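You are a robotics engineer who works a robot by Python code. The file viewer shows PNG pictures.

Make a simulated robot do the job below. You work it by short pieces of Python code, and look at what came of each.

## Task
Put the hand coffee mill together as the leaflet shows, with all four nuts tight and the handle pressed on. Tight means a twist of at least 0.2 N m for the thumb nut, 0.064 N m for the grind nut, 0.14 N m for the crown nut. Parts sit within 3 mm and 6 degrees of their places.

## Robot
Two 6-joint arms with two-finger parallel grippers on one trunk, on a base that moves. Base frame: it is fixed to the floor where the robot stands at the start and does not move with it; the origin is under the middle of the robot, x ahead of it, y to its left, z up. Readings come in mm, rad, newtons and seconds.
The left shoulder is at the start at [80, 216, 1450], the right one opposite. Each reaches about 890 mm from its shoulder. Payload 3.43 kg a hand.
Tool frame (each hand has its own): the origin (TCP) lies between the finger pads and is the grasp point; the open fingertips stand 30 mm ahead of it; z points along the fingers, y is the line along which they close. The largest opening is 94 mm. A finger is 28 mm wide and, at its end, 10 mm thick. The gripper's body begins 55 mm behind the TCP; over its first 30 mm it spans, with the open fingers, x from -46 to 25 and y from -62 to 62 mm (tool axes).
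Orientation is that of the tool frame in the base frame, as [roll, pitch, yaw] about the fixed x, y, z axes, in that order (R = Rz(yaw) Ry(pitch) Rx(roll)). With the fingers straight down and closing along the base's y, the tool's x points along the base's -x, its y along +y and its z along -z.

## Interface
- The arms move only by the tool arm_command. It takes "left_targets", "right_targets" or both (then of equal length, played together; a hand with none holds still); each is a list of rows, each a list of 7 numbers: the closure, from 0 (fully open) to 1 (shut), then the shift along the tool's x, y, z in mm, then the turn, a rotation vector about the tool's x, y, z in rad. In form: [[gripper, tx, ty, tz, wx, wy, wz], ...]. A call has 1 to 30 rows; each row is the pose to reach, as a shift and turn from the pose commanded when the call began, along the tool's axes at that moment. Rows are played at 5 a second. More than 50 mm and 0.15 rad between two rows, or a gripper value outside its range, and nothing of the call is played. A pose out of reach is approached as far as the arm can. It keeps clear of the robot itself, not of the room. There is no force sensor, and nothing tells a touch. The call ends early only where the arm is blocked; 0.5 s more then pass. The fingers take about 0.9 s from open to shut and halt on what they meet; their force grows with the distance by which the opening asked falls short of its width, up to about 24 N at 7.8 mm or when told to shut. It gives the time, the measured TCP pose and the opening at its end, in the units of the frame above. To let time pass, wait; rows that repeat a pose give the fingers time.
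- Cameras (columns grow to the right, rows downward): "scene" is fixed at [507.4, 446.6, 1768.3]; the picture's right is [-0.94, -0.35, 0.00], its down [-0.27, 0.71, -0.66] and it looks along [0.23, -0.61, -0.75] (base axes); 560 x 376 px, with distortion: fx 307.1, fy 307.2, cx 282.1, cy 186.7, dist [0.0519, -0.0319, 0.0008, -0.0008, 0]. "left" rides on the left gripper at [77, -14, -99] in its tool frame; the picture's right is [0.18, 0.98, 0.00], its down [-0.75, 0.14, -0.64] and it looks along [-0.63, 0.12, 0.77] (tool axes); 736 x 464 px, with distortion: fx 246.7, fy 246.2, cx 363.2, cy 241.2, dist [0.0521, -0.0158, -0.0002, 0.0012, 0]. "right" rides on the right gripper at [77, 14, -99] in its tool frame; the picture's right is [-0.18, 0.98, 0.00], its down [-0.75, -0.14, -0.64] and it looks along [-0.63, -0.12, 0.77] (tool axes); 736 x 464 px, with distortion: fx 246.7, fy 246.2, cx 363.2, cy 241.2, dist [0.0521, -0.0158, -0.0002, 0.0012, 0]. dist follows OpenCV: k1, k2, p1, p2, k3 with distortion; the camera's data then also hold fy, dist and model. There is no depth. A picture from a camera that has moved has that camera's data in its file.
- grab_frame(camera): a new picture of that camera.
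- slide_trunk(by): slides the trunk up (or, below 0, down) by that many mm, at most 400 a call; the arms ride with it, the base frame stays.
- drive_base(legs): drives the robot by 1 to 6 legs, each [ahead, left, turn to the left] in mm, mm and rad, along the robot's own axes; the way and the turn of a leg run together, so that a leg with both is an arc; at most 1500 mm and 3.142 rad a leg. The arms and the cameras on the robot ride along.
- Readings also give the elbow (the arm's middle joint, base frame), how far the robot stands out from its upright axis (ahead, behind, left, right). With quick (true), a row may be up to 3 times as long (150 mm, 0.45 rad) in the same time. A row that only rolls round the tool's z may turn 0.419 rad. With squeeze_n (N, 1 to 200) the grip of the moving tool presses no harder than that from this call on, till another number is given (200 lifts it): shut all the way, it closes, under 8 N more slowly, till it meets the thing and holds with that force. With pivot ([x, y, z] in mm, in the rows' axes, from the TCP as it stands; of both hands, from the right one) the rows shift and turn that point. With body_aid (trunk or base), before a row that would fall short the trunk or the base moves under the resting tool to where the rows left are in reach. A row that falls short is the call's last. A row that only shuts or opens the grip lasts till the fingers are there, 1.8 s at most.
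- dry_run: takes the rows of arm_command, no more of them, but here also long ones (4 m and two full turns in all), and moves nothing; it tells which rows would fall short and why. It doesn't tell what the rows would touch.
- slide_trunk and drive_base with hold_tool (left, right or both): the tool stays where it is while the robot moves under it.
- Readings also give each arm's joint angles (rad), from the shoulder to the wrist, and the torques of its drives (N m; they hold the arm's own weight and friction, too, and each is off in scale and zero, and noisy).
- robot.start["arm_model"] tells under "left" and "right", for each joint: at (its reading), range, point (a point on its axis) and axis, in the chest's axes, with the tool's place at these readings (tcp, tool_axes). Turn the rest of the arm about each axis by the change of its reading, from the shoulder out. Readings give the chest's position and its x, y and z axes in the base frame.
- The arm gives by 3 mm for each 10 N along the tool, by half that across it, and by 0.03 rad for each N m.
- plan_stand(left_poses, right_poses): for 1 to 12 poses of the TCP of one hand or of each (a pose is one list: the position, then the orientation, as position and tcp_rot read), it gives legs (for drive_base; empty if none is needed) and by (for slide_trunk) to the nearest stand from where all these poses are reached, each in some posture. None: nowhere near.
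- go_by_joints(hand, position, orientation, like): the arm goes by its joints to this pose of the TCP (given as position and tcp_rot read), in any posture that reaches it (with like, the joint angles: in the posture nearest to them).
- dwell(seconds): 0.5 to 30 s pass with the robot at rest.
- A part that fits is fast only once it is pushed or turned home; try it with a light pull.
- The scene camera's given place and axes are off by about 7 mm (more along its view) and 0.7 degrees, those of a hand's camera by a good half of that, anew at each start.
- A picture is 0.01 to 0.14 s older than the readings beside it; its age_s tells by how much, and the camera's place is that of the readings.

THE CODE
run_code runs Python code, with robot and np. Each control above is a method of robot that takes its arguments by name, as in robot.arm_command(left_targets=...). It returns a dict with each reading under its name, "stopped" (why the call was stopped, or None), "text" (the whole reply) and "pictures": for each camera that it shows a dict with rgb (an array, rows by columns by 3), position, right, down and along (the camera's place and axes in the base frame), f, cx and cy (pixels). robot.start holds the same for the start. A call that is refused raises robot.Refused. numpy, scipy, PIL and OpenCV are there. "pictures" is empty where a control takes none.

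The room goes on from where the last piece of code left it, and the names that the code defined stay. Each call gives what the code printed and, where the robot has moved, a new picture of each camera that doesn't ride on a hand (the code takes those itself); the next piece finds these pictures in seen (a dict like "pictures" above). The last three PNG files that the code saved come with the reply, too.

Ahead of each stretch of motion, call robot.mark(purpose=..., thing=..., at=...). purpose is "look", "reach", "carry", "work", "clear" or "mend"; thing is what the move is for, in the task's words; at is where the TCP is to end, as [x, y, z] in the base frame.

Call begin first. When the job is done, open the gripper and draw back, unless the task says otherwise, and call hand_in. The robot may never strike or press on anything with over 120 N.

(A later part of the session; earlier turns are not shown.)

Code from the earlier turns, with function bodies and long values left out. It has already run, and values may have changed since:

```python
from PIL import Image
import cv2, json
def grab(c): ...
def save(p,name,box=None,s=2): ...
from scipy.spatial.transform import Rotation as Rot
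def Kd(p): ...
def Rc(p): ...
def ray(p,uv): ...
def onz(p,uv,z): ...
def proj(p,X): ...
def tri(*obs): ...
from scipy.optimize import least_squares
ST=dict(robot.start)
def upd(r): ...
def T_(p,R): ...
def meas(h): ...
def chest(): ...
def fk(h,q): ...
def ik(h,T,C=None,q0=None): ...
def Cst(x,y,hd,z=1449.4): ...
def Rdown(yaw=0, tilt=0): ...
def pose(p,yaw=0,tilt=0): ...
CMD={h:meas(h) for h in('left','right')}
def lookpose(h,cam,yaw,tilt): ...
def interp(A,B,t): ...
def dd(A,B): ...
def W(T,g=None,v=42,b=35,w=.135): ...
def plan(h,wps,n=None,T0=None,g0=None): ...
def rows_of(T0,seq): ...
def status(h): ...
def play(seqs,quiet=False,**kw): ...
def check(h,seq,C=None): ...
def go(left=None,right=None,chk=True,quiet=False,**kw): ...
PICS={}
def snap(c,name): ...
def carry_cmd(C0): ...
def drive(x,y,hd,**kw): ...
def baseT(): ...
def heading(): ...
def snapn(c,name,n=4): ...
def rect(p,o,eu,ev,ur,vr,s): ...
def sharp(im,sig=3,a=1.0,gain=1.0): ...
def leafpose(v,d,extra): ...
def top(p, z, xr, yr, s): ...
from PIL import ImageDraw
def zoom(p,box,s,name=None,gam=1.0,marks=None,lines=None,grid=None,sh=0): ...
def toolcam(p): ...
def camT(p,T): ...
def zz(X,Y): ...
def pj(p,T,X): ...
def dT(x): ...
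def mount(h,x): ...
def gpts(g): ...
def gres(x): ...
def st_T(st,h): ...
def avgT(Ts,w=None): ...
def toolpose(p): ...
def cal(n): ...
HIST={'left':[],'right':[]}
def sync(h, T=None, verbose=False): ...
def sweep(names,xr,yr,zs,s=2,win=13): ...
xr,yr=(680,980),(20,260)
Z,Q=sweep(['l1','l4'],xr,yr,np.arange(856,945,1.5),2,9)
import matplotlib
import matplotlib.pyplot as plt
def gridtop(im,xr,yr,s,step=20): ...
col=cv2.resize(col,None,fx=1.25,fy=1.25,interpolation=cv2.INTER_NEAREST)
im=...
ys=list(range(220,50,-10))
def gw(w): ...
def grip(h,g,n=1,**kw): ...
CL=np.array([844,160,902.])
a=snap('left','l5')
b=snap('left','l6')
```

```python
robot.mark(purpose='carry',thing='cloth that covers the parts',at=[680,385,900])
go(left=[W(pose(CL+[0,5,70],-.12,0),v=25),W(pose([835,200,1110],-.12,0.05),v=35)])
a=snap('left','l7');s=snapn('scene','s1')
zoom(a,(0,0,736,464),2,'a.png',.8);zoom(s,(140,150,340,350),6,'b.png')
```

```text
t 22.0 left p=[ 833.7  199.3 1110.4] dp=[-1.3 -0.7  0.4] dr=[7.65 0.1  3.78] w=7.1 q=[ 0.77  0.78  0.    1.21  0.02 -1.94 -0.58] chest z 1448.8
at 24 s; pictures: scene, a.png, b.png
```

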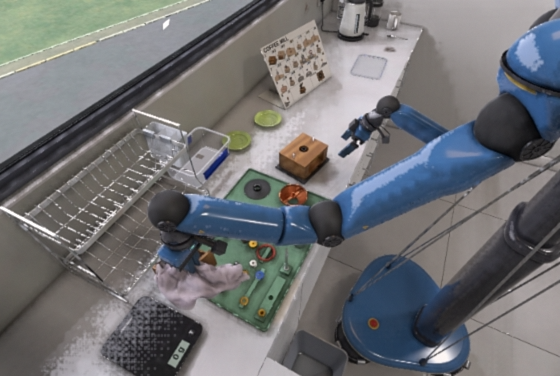

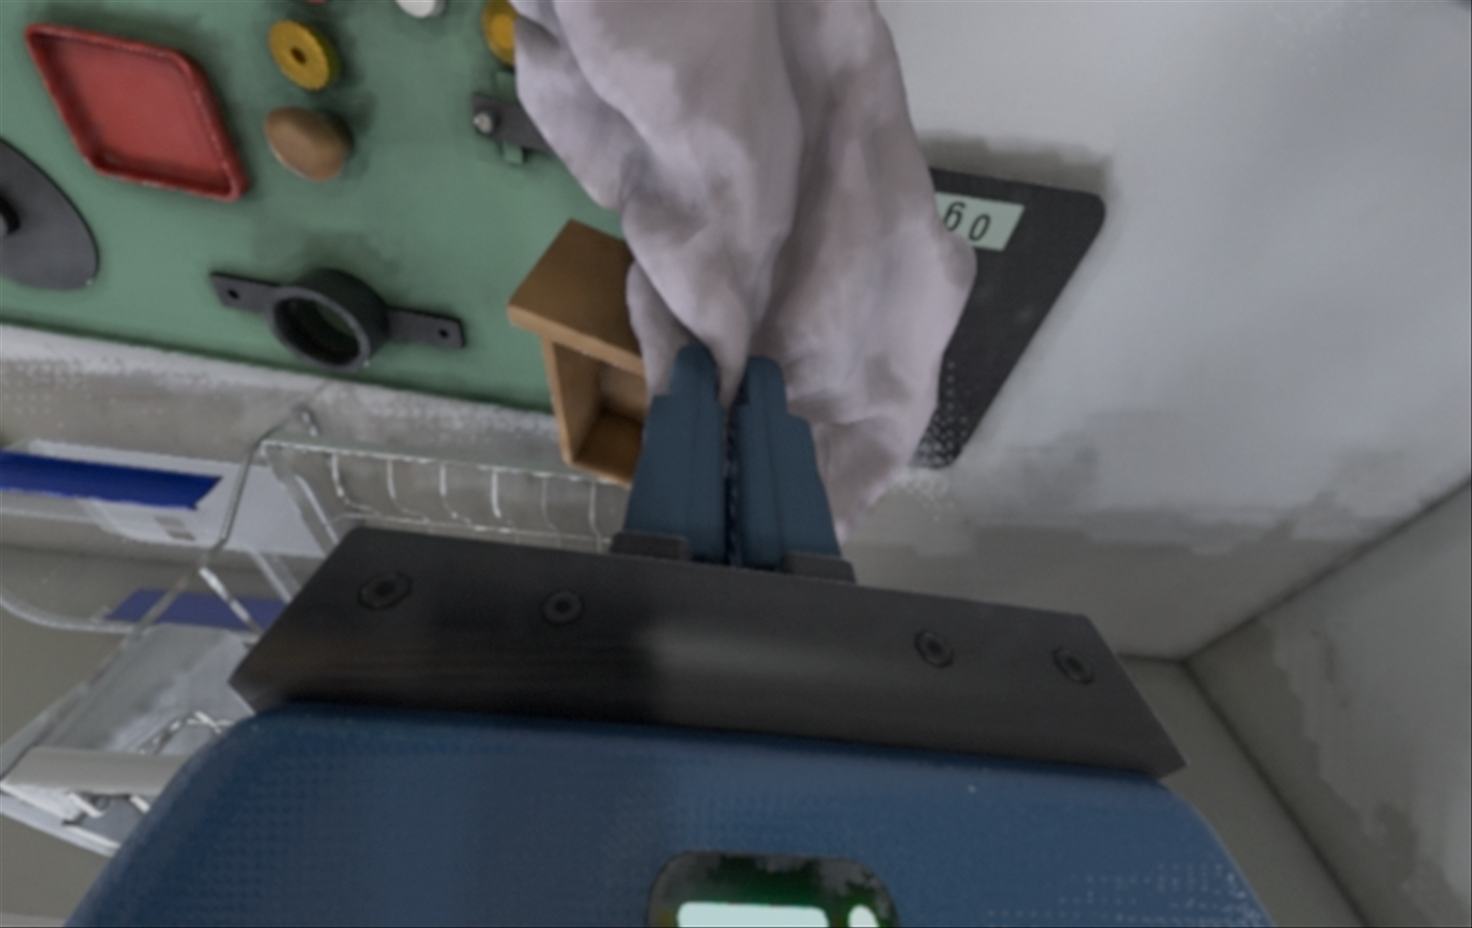

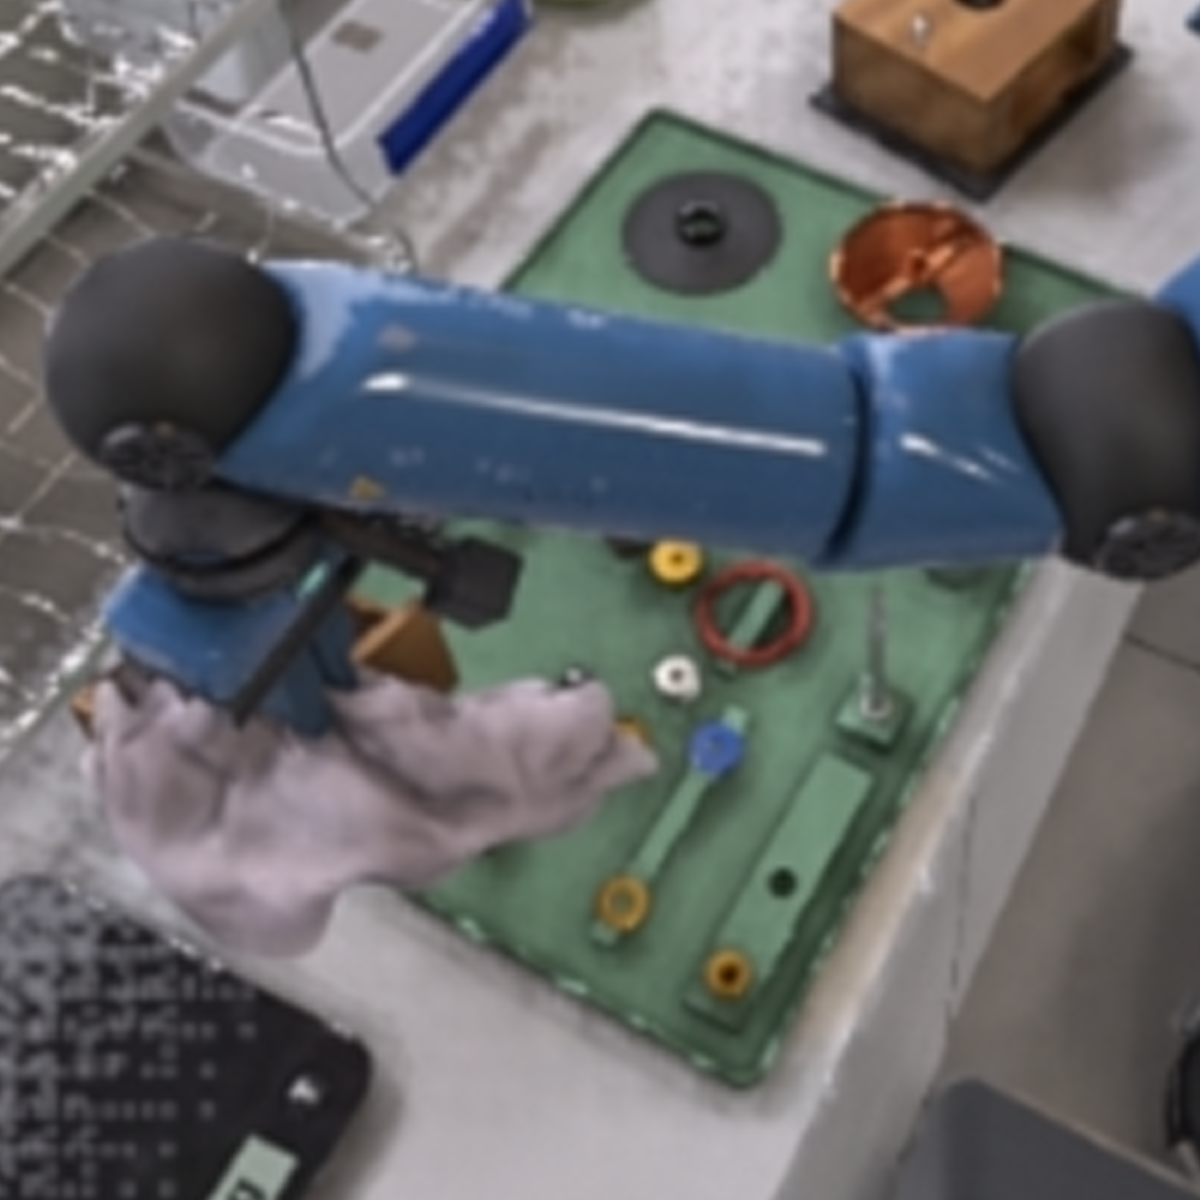

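```python
c_top=tri((cal('l1'),(742/2,352/2)),(cal('l4'),(549/2,277/2)),(cal('l6'),(130+48/3,60+497/3)))
c_bot=tri((cal('l1'),(748/2,318/2)),(cal('l4'),(573/2,228/2)),(cal('l6'),(130+205/3,60+365/3)))
c_back=tri((cal('l1'),(714/2,442/2)),(cal('l4'),(545/2,428/2)))
print(c_top,c_bot,c_back)
print('now top',tri((cal('l7'),(508/2,308/2)),(s,(140+422/6,150+603/6))))
print('now bot',tri((cal('l7'),(571/2,220/2)),(s,(140+458/6,150+682/6))))
zoom(PICS['l7'],(200,20,500,300),4,'a.png',.7,marks=proj(cal('l7'),[c_top[0],c_bot[0],c_back[0]]),grid=20)
b=snapn('right','r7');zoom(b,(560,130,736,330),6,'b.png',.8,marks=proj(cal('r7'),[c_top[0],c_bot[0],c_back[0]]),grid=20)
zoom(PICS['r6'],(560,130,736,330),6,'c.png',.8,marks=proj(cal('r6'),[c_top[0],c_bot[0],c_back[0]]),grid=20)
print(ST['left_joint torques'])
```

```text
(array([858.22,  51.96, 894.32]), array([1.62, 2.52, 0.99])) (array([855.46,  55.18, 849.98]), array([0.95, 1.08, 1.02])) (array([980.28,  48.79, 888.48]), array([3.75, 3.75]))
now top (array([ 823.72,  135.88, 1056.14]), array([1.42, 1.42]))
now bot (array([818.58, 137.67, 986.73]), array([0.88, 0.88]))
[1.39, 20.23, -0.18, 8.53, 0.17, 0.15, -0.04]
at 24 s; pictures: a.png, b.png, c.png
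```

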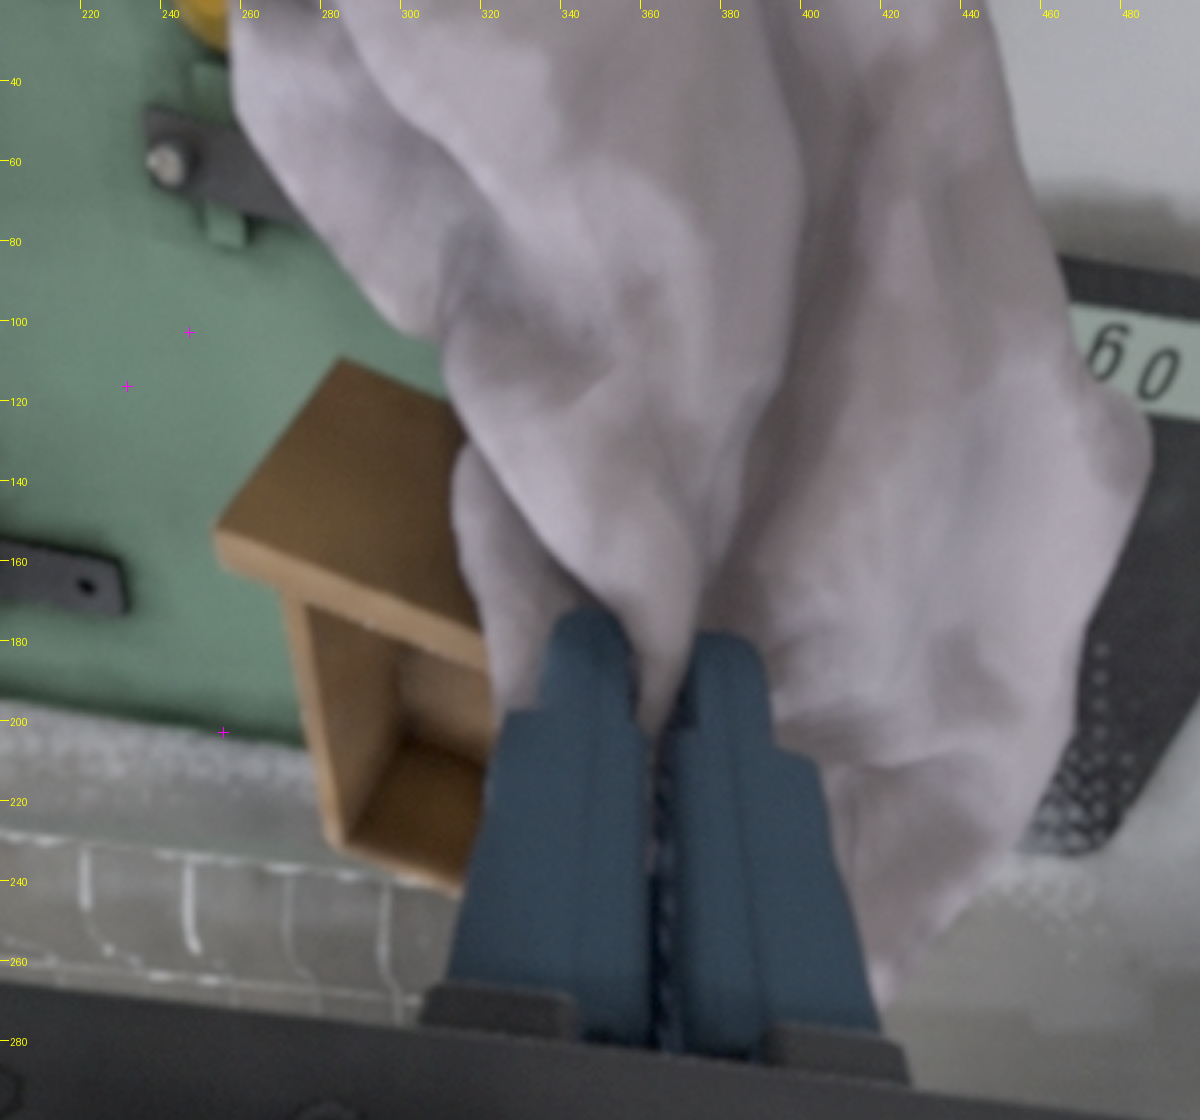

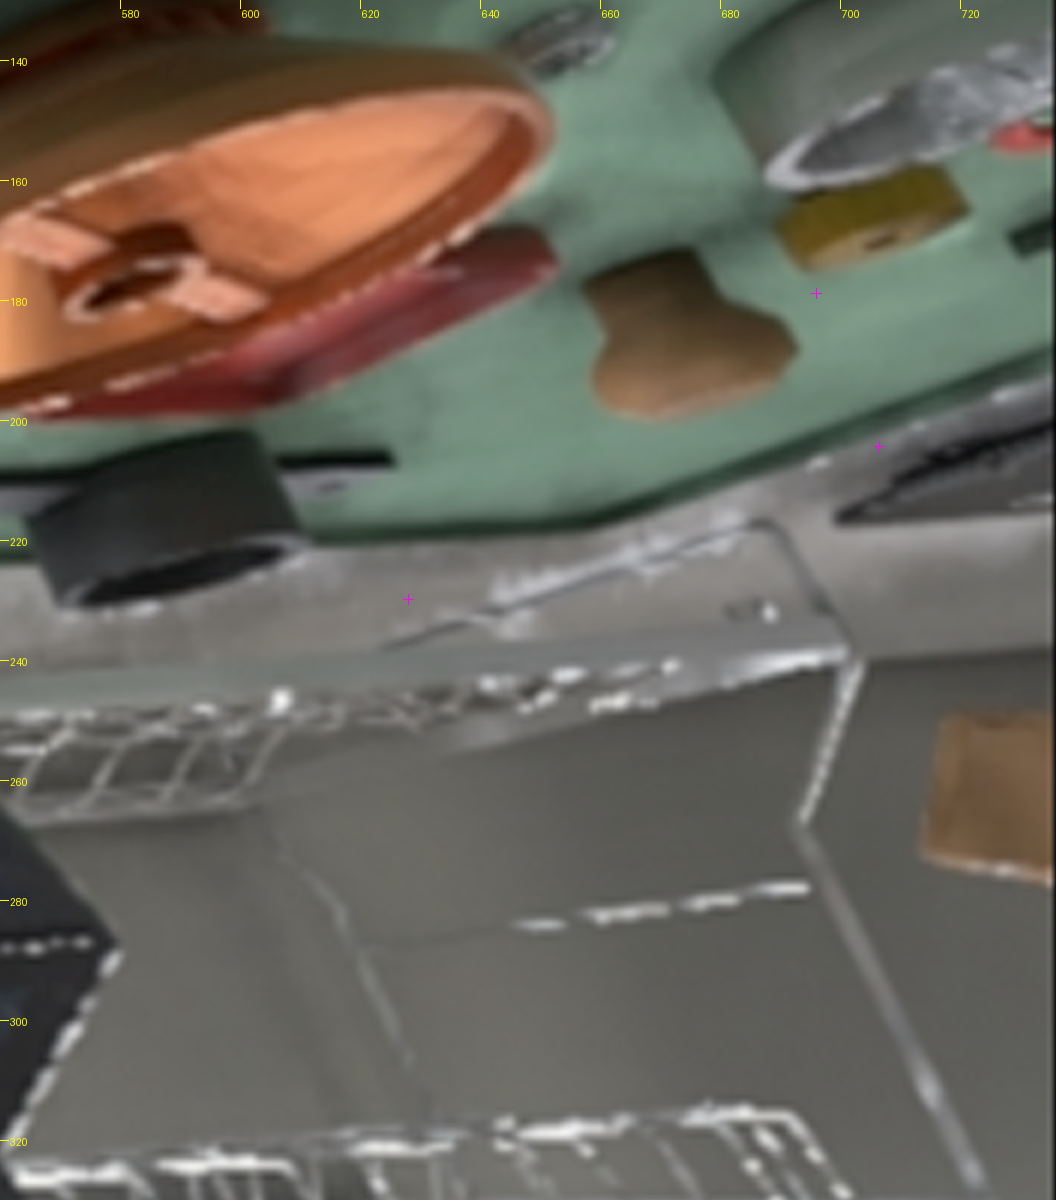

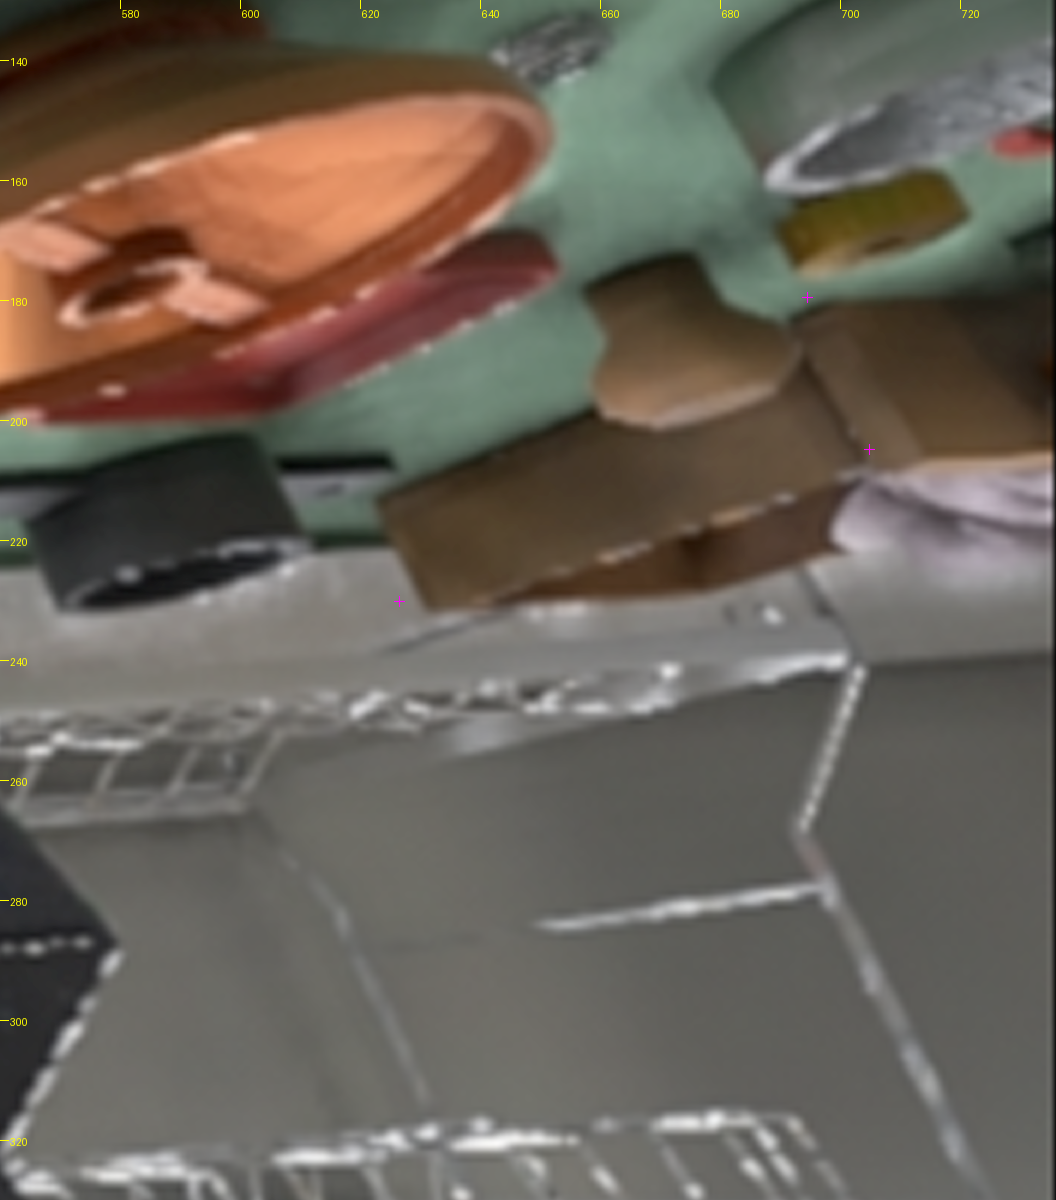

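```python
zoom(PICS['l1'],(345,150,425,245),12,'a.png',.7,grid=10)
zoom(PICS['l4'],(265,105,365,240),9,'b.png',.7,grid=10)
zoom(PICS['s1'],(140,235,240,320),12,'c.png',.8,grid=10)
```

```text
at 24 s; pictures: a.png, b.png, c.png
```

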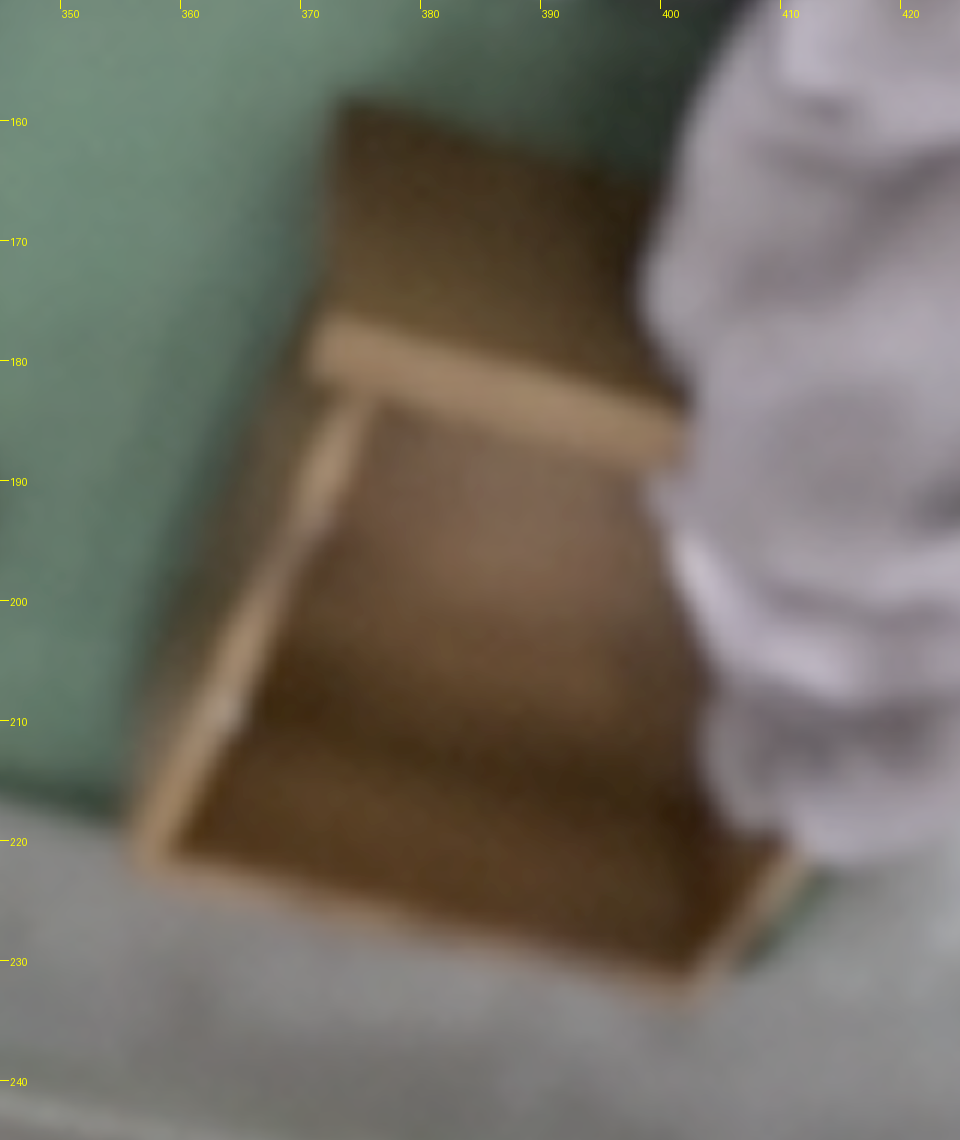

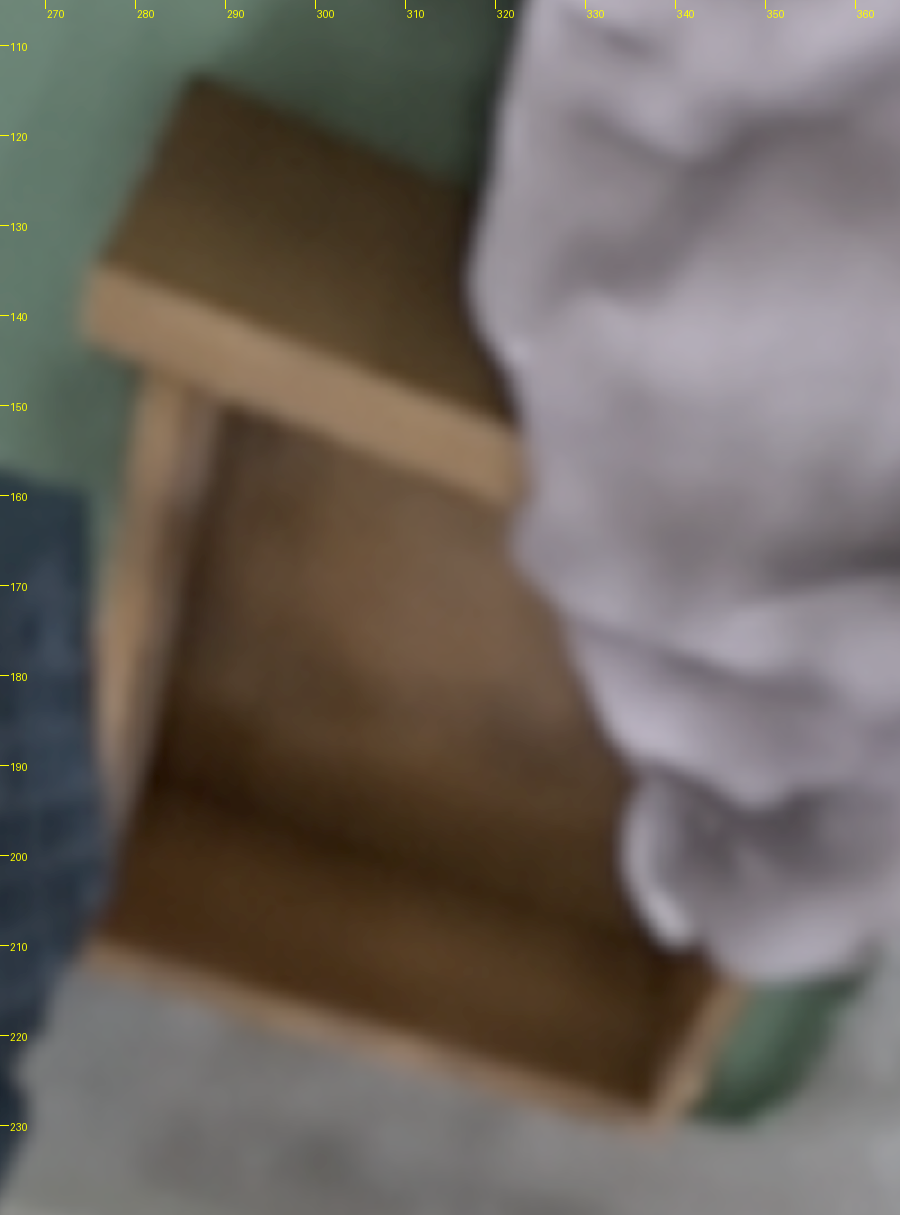

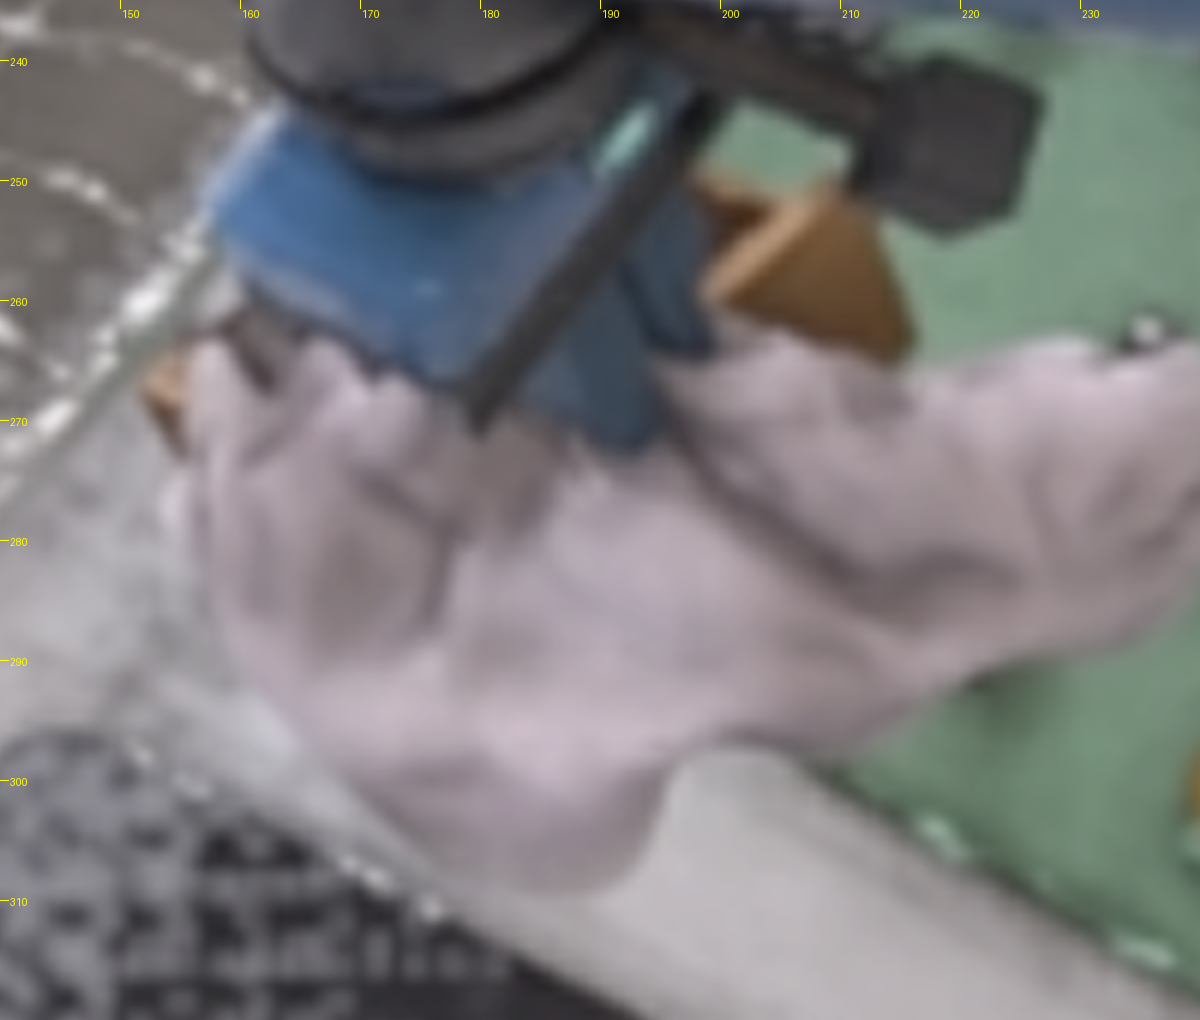

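```python
def dpts(d):
    Wp,Hp,t,L,Wb,Hb=d
    return dict(A=[0,-Wp/2,Hp],B=[0,-Wp/2,0],C=[t,-Wp/2,Hp],D=[L,-Wb/2,Hb],E=[L,Wb/2,Hb],F=[L,-Wb/2,0],G=[0,Wp/2,Hp],H=[0,Wp/2,0],I=[L,Wb/2,0])
ob0={'l1':dict(A=(371.3,175.8),B=(373,157.7),C=(370,181),D=(355.6,222.8),E=(403,234)),
'l4':dict(A=(275.5,134),B=(286.3,112.7),C=(273.5,142.3),E=(338.5,231)),
'l6':dict(A=(146,225.7),B=(198.3,181.7),C=(152,240.3)),
'r6':dict(D=(631.7,231.7),F=(623,212.8)),'r0':dict(A=(687.7,346.2),D=(644.7,375))}
ob1={'l7':dict(A=(253.5,152),B=(285.5,109.3),C=(255,160.8),D=(282,231.8)),'r7':dict(D=(713.7,272.5),F=(717.5,248.8)),'s1':dict(A=(210,251),B=(216.3,264),E=(151.8,267))}
def camof(n): p=cal(n);return p,T_(p['position'],Rc(p))
def xf(T,X): return np.atleast_2d(np.array(X,float))@T[:3,:3].T+T[:3,3]
CC={n:camof(n) for n in list(ob0)+list(ob1)}
def f(x):
    Q=dpts(x[:6]);r=[]
    for ob,T in((ob0,T_(x[6:9],Rot.from_euler('z',x[9]).as_matrix())),(ob1,T_(x[10:13],Rot.from_rotvec(x[13:16]).as_matrix()))):
        for n,o in ob.items():
            for k,uv in o.items(): r+=list((pj(*CC[n],xf(T,Q[k]))[0]-uv)*(.4 if n[0]=='s' else 1))
    r.append((x[0]-x[4]-14)/2)
    return np.array(r)
so=least_squares(f,[110,42,9,110,95,36,865,105,856,-.12,840,160,1050,0,0,0]);x=so.x;print(x,so.fun)
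DR=x[:6];DT0=T_(x[6:9],Rot.from_euler('z',x[9]).as_matrix());DT1=T_(x[10:13],Rot.from_rotvec(x[13:16]).as_matrix())
print(Rot.from_matrix(DT1[:3,:3]).as_euler('xyz',degrees=True))
for k,v in dpts(DR).items(): print(k,xf(DT0,v)[0],xf(DT1,v)[0])
for n,T in(('l6',DT0),('l7',DT1)):
    tp=toolpose(PICS[n]);print(n,[xf(np.linalg.inv(T)@tp,[xx,0,30])[0] for xx in(14,-14)])
```

```text
[ 111.42   48.57    8.91  118.29   96.35   46.05  860.72  109.91  848.92   -0.1   830.64  191.73 1002.19    0.26    0.34   -0.19] [ 1.41  1.23  0.48  0.01  0.95  0.32  1.86  0.46  0.41 -0.47  0.85  1.3   0.79  0.56  1.9   0.54  0.06 -0.41 -0.94  0.63 -1.69 -0.43 -0.22 -0.23  0.28  0.24
 -1.11 -1.55 -0.63 -2.91 -2.01  0.18 -0.22 -0.53 -0.5   0.64  0.74  0.09 -0.42  0.6   0.12  0.42  0.61 -1.71  0.26 -0.55 -0.23 -0.18  0.09 -0.94  0.54]
[13.3  20.54 -8.41]
A [854.96  54.5  897.49] [ 833.03  125.28 1034.45]
B [854.96  54.5  848.92] [818.26 138.76 990.18]
C [863.82  53.57 897.49] [ 841.29  124.05 1031.32]
D [973.4   49.76 894.97] [943.52 116.94 992.27]
E [983.36 145.59 894.97] [ 964.93  208.55 1013.03]
F [973.4   49.76 848.92] [929.52 129.72 950.3 ]
G [866.48 165.32 897.49] [ 857.79  231.22 1058.46]
H [866.48 165.32 848.92] [ 843.02  244.71 1014.19]
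I [983.36 145.59 848.92] [950.93 221.34 971.06]
l6 [array([-34.22,  48.22,  22.83]), array([-6.22, 47.9 , 22.74])]
l7 [array([-36.74,  23.35,  64.26]), array([-11.03,  26.72,  74.82])]
at 24 s; pictures: none, as the robot has not moved
```

```python
M=toolpose(PICS['l7']);p0=CMD['left'][:3,3].copy();R0=CMD['left'][:3,:3].copy()
Fnow=xf(DT1,dpts(DR)['F'])[0];Fto=np.array([966,46,853.])
p1=p0+Fto-Fnow;print(p1)
robot.mark(purpose='mend',thing='drawer caught in the cloth',at=[836,133,946])
go(left=[W(T_(p1+[0,0,45],R0),v=18),W(T_(p1,R0),v=12)])
a=snap('left','l8');s=snapn('scene','s2')
zoom(a,(0,0,736,464),2,'a.png',.8,marks=proj(cal('l8'),xf(DT0,[dpts(DR)[k] for k in 'ABDF'])));zoom(s,(140,150,340,350),6,'b.png')
```

```text
[ 871.48  116.28 1012.7 ]
t 27.0 left p=[ 872.3  115.5 1012.6] dp=[ 0.82 -0.78 -0.1 ] dr=[1.81 1.8  5.49] w=7.1 q=[ 0.61  0.74  0.    0.98  0.02 -1.67 -0.43] chest z 1450.2
at 28 s; pictures: scene, a.png, b.png
```

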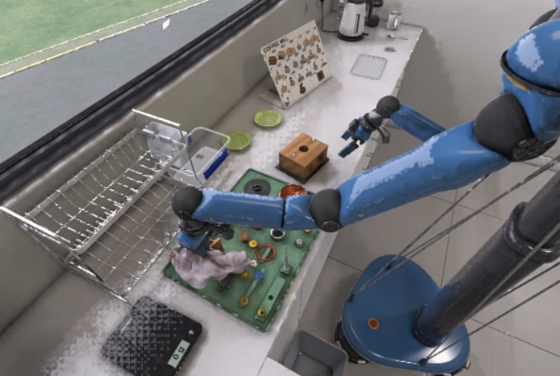

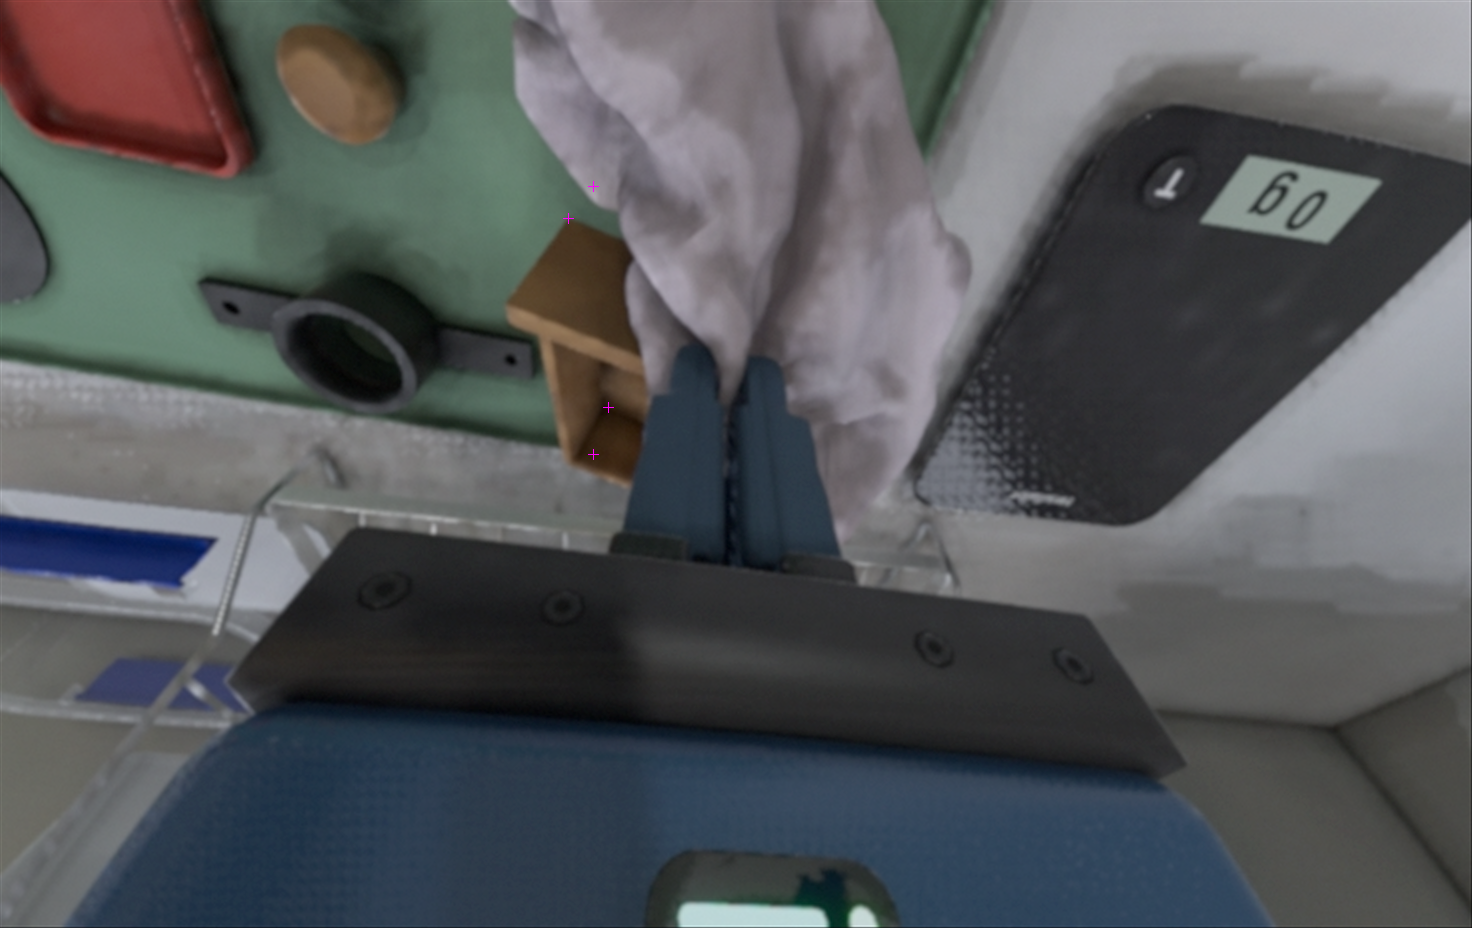

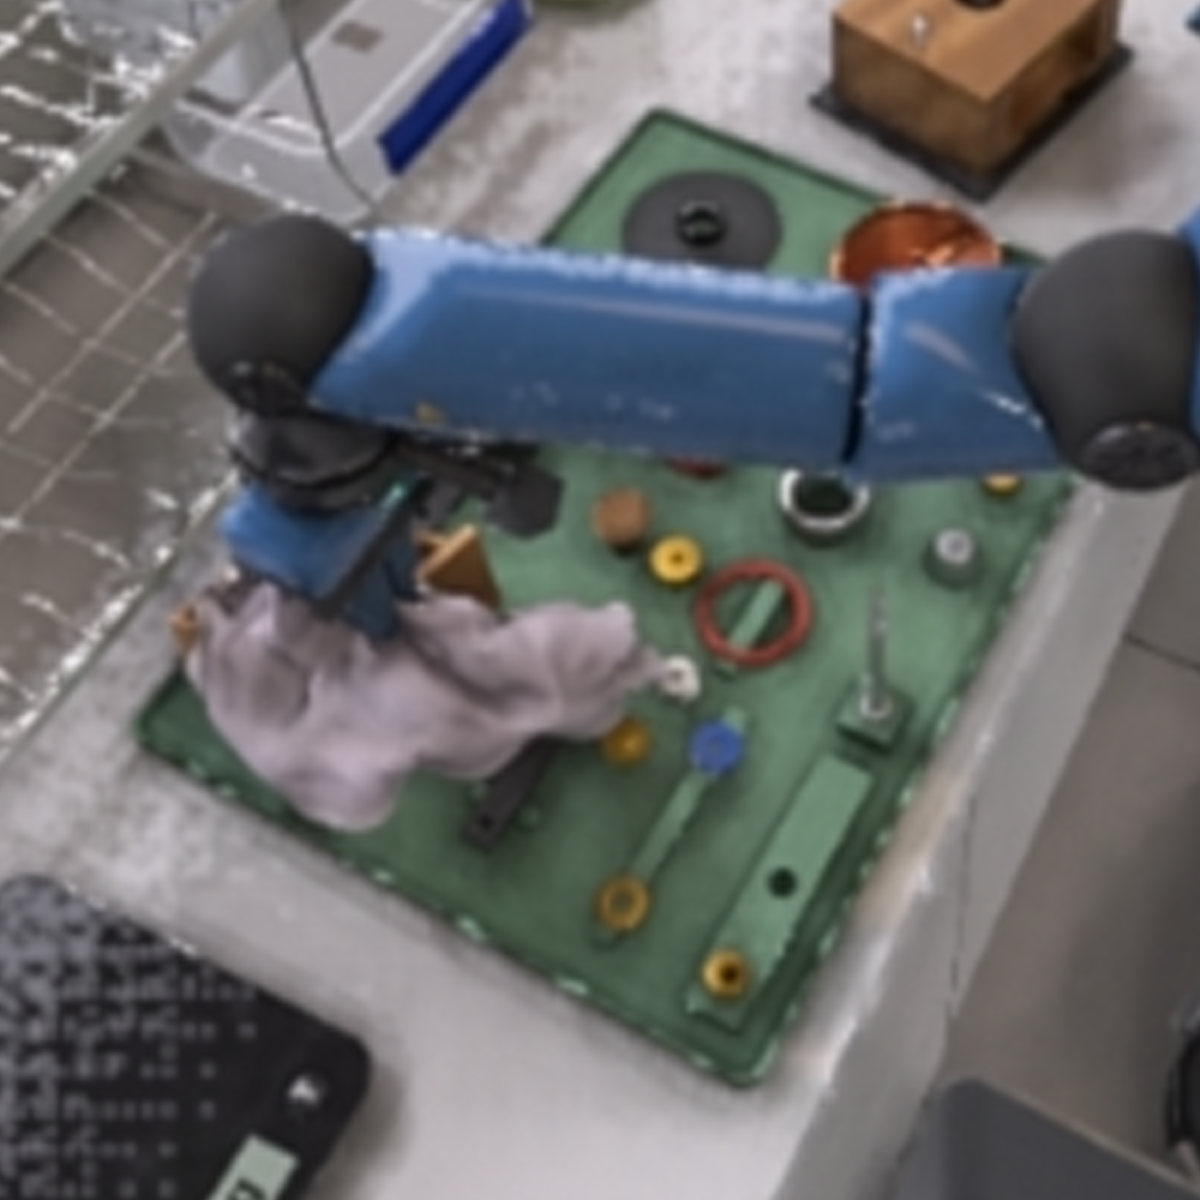

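```python
go(left=[W(T_(p1+[-2,1,-8],R0),v=8),W(pose([852,126,974],-.12,.02),v=10),W(pose([836,133,942],-.12,0),v=10)])
a=snap('left','l9');s=snapn('scene','s3')
zoom(a,(0,0,736,464),2,'a.png',.8,marks=proj(cal('l9'),xf(DT0,[dpts(DR)[k] for k in 'ABDF'])));zoom(s,(140,150,340,350),6,'b.png')
b=snapn('right','r8');zoom(b,(560,130,736,330),6,'c.png',.8,grid=20)
```

```text
t 29.9 left p=[836.1 132.6 942.1] dp=[ 0.1 -0.4  0.1] dr=[ 1.86 -6.26  2.42] w=7.1 q=[ 0.65  0.67  0.    0.89  0.   -1.55 -0.47] chest z 1450.2
at 30 s; pictures: scene, a.png, b.png, c.png
```

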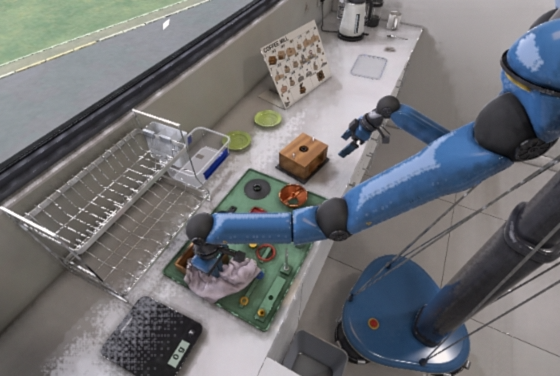

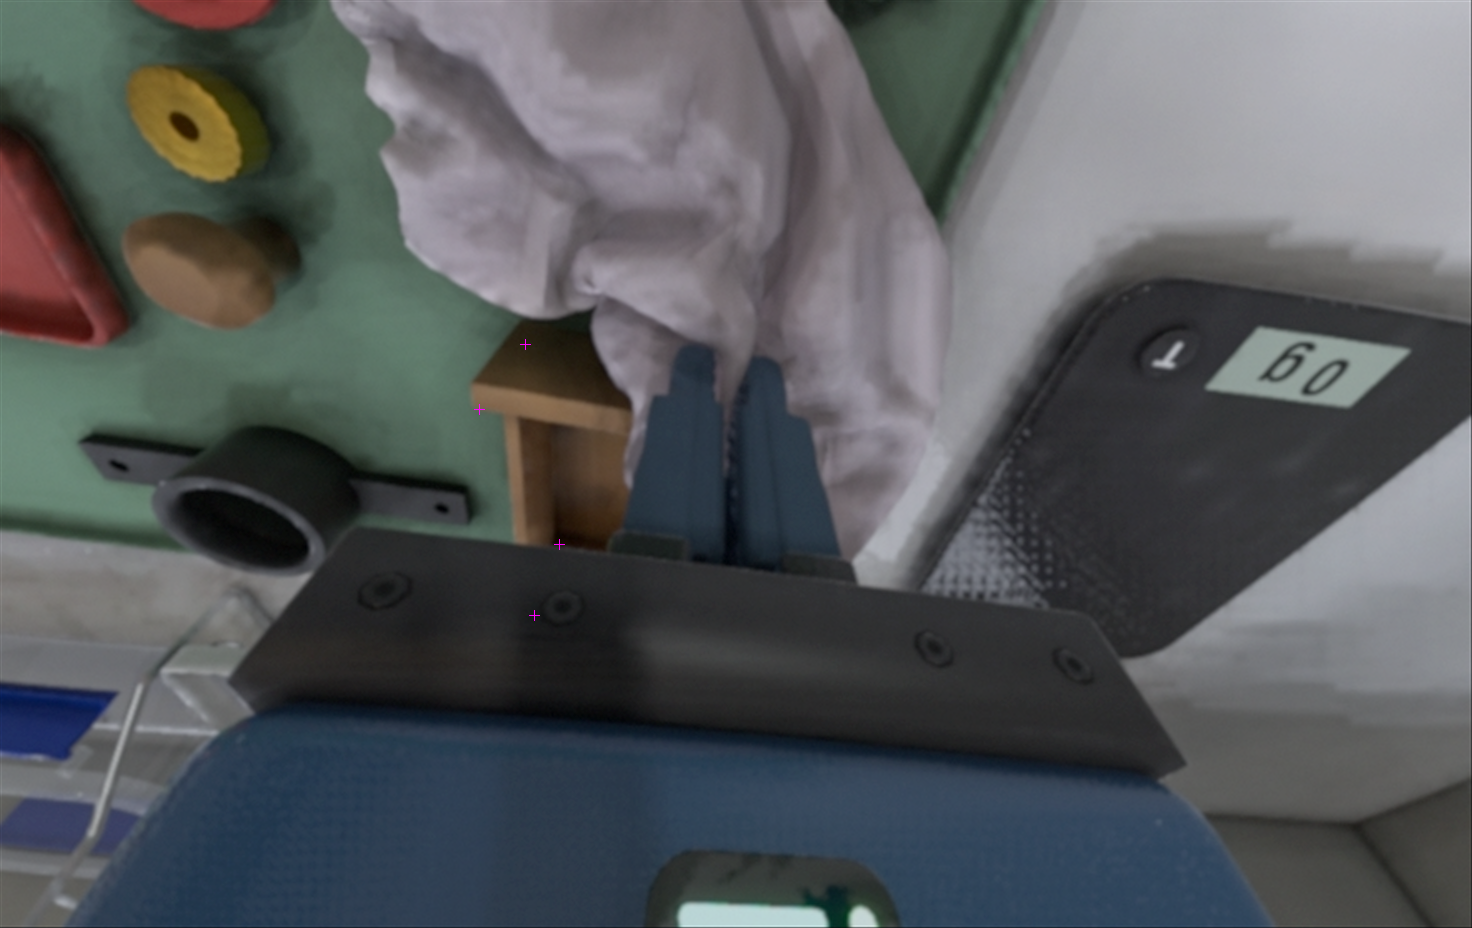

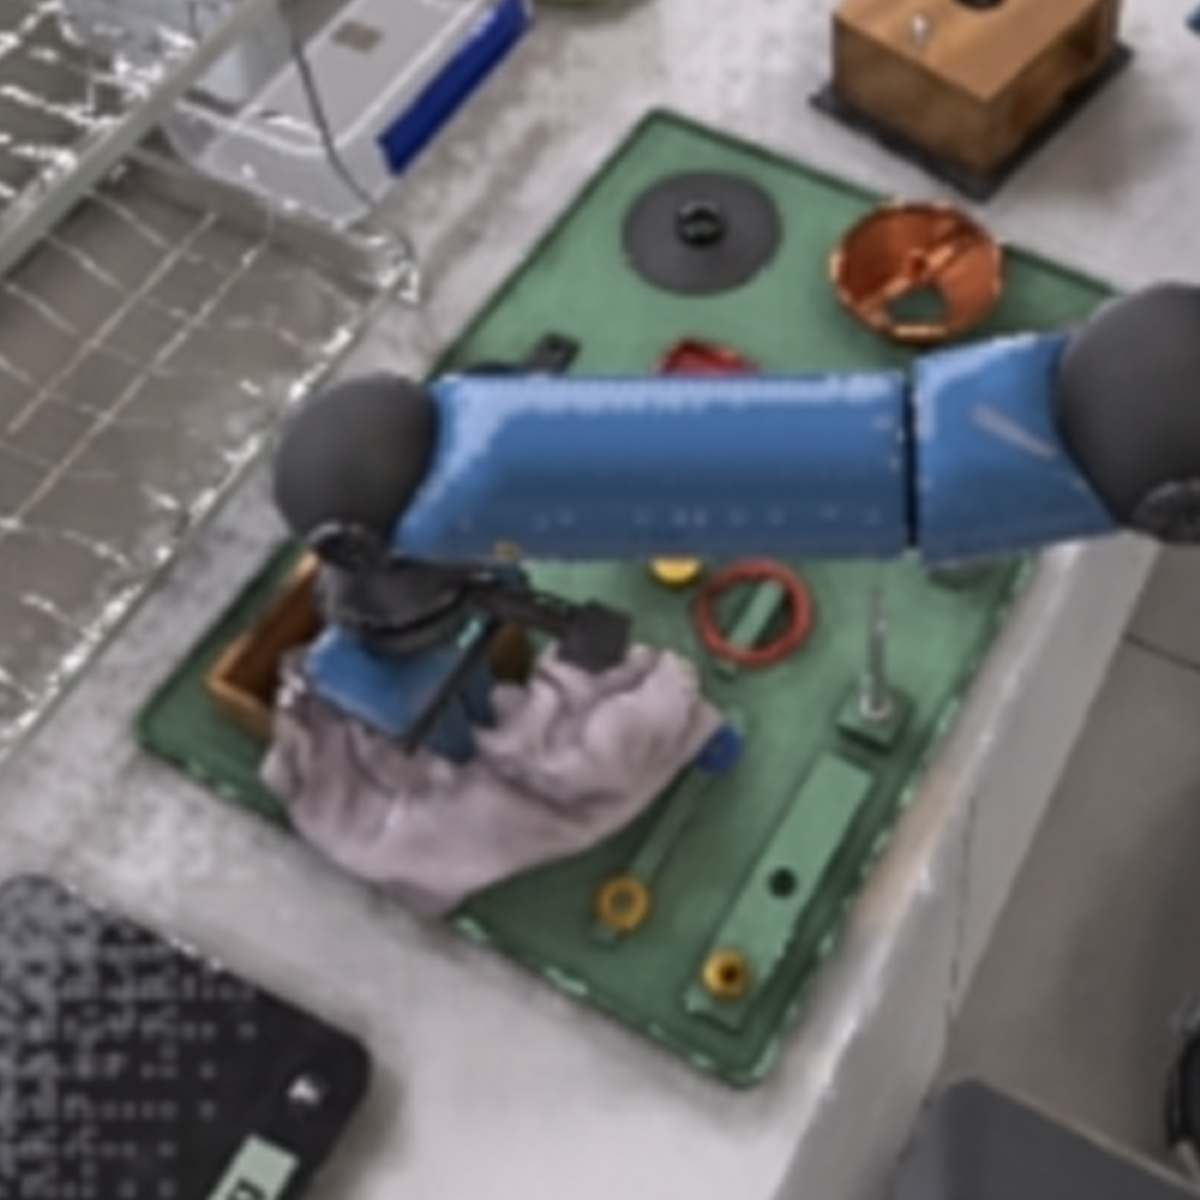

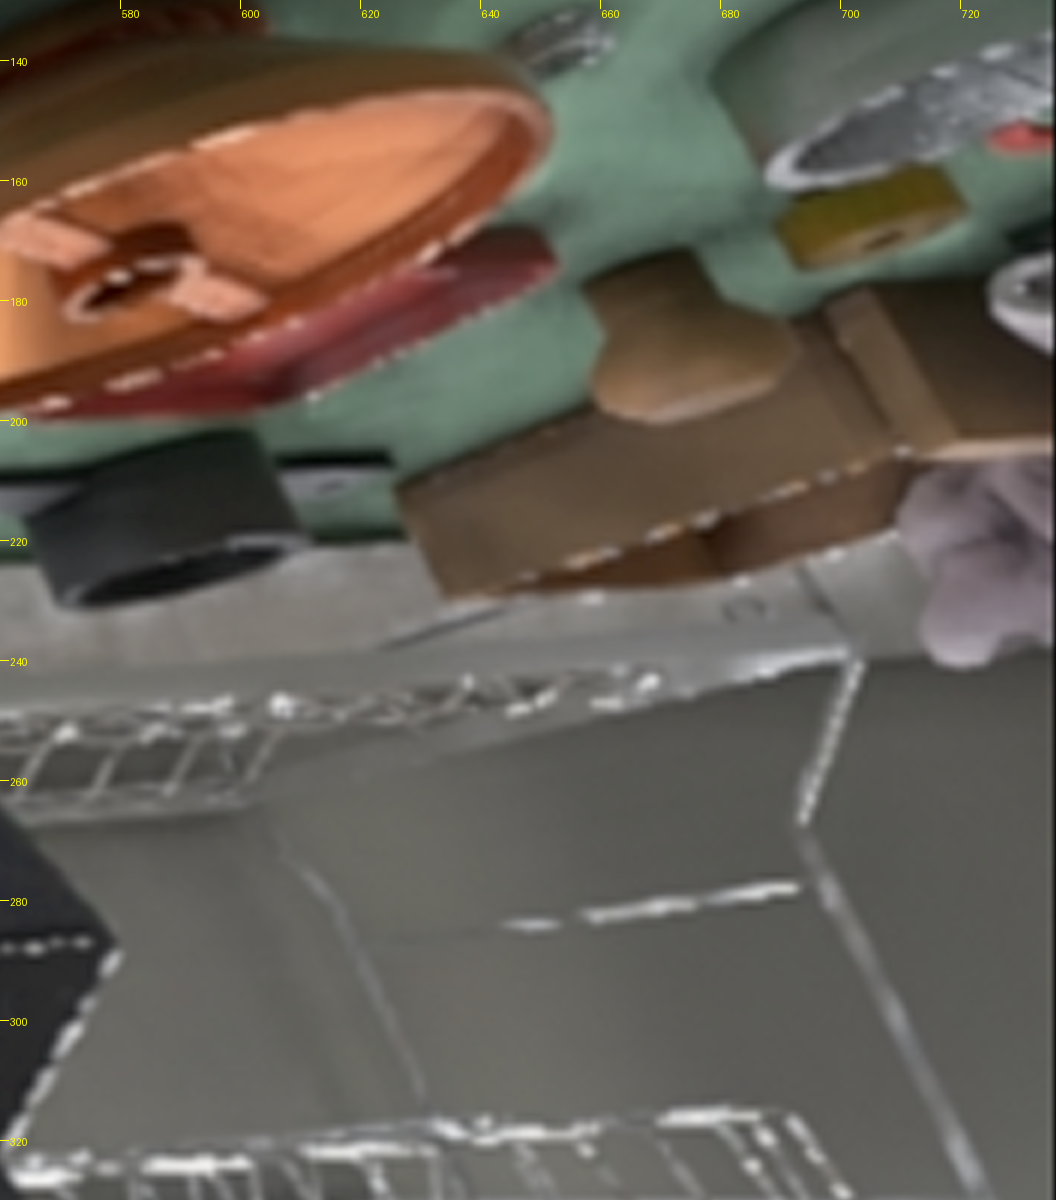

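```python
go(left=[W(pose([834,156,918],-.12,0),v=10)])
grip('left',gw(66))
go(left=[W(pose([830,160,960],-.12,0),v=25),W(pose([790,170,1010],-.12,0),v=30)])
a=snapn('left','l10');s=snapn('scene','s4')
zoom(a,(0,0,736,464),2,'a.png',.8);zoom(s,(140,150,340,350),6,'b.png')
b=snapn('right','r9');zoom(b,(560,130,736,330),6,'c.png',.8,grid=20)
```

```text
t 31.6 left p=[834.4 155.4 918.8] dp=[ 0.4 -0.6  0.8] dr=[3.17 4.66 2.4 ] w=7.1 q=[ 0.69  0.73  0.    0.69 -0.   -1.43 -0.51] chest z 1449.4
t 32.5 left p=[834.4 155.7 919.1] dp=[ 0.4 -0.3  1.1] dr=[2.93 2.67 2.4 ] w=65.4 q=[ 0.69  0.73  0.    0.7  -0.   -1.43 -0.51] chest z 1449.5
t 34.3 left p=[ 790.6  167.5 1009.3] dp=[ 0.6 -2.5 -0.7] dr=[2.93 2.67 2.4 ] w=65.6 q=[ 0.74  0.58  0.    1.26 -0.   -1.84 -0.56] chest z 1449.4
at 34 s; pictures: scene, a.png, b.png, c.png
```

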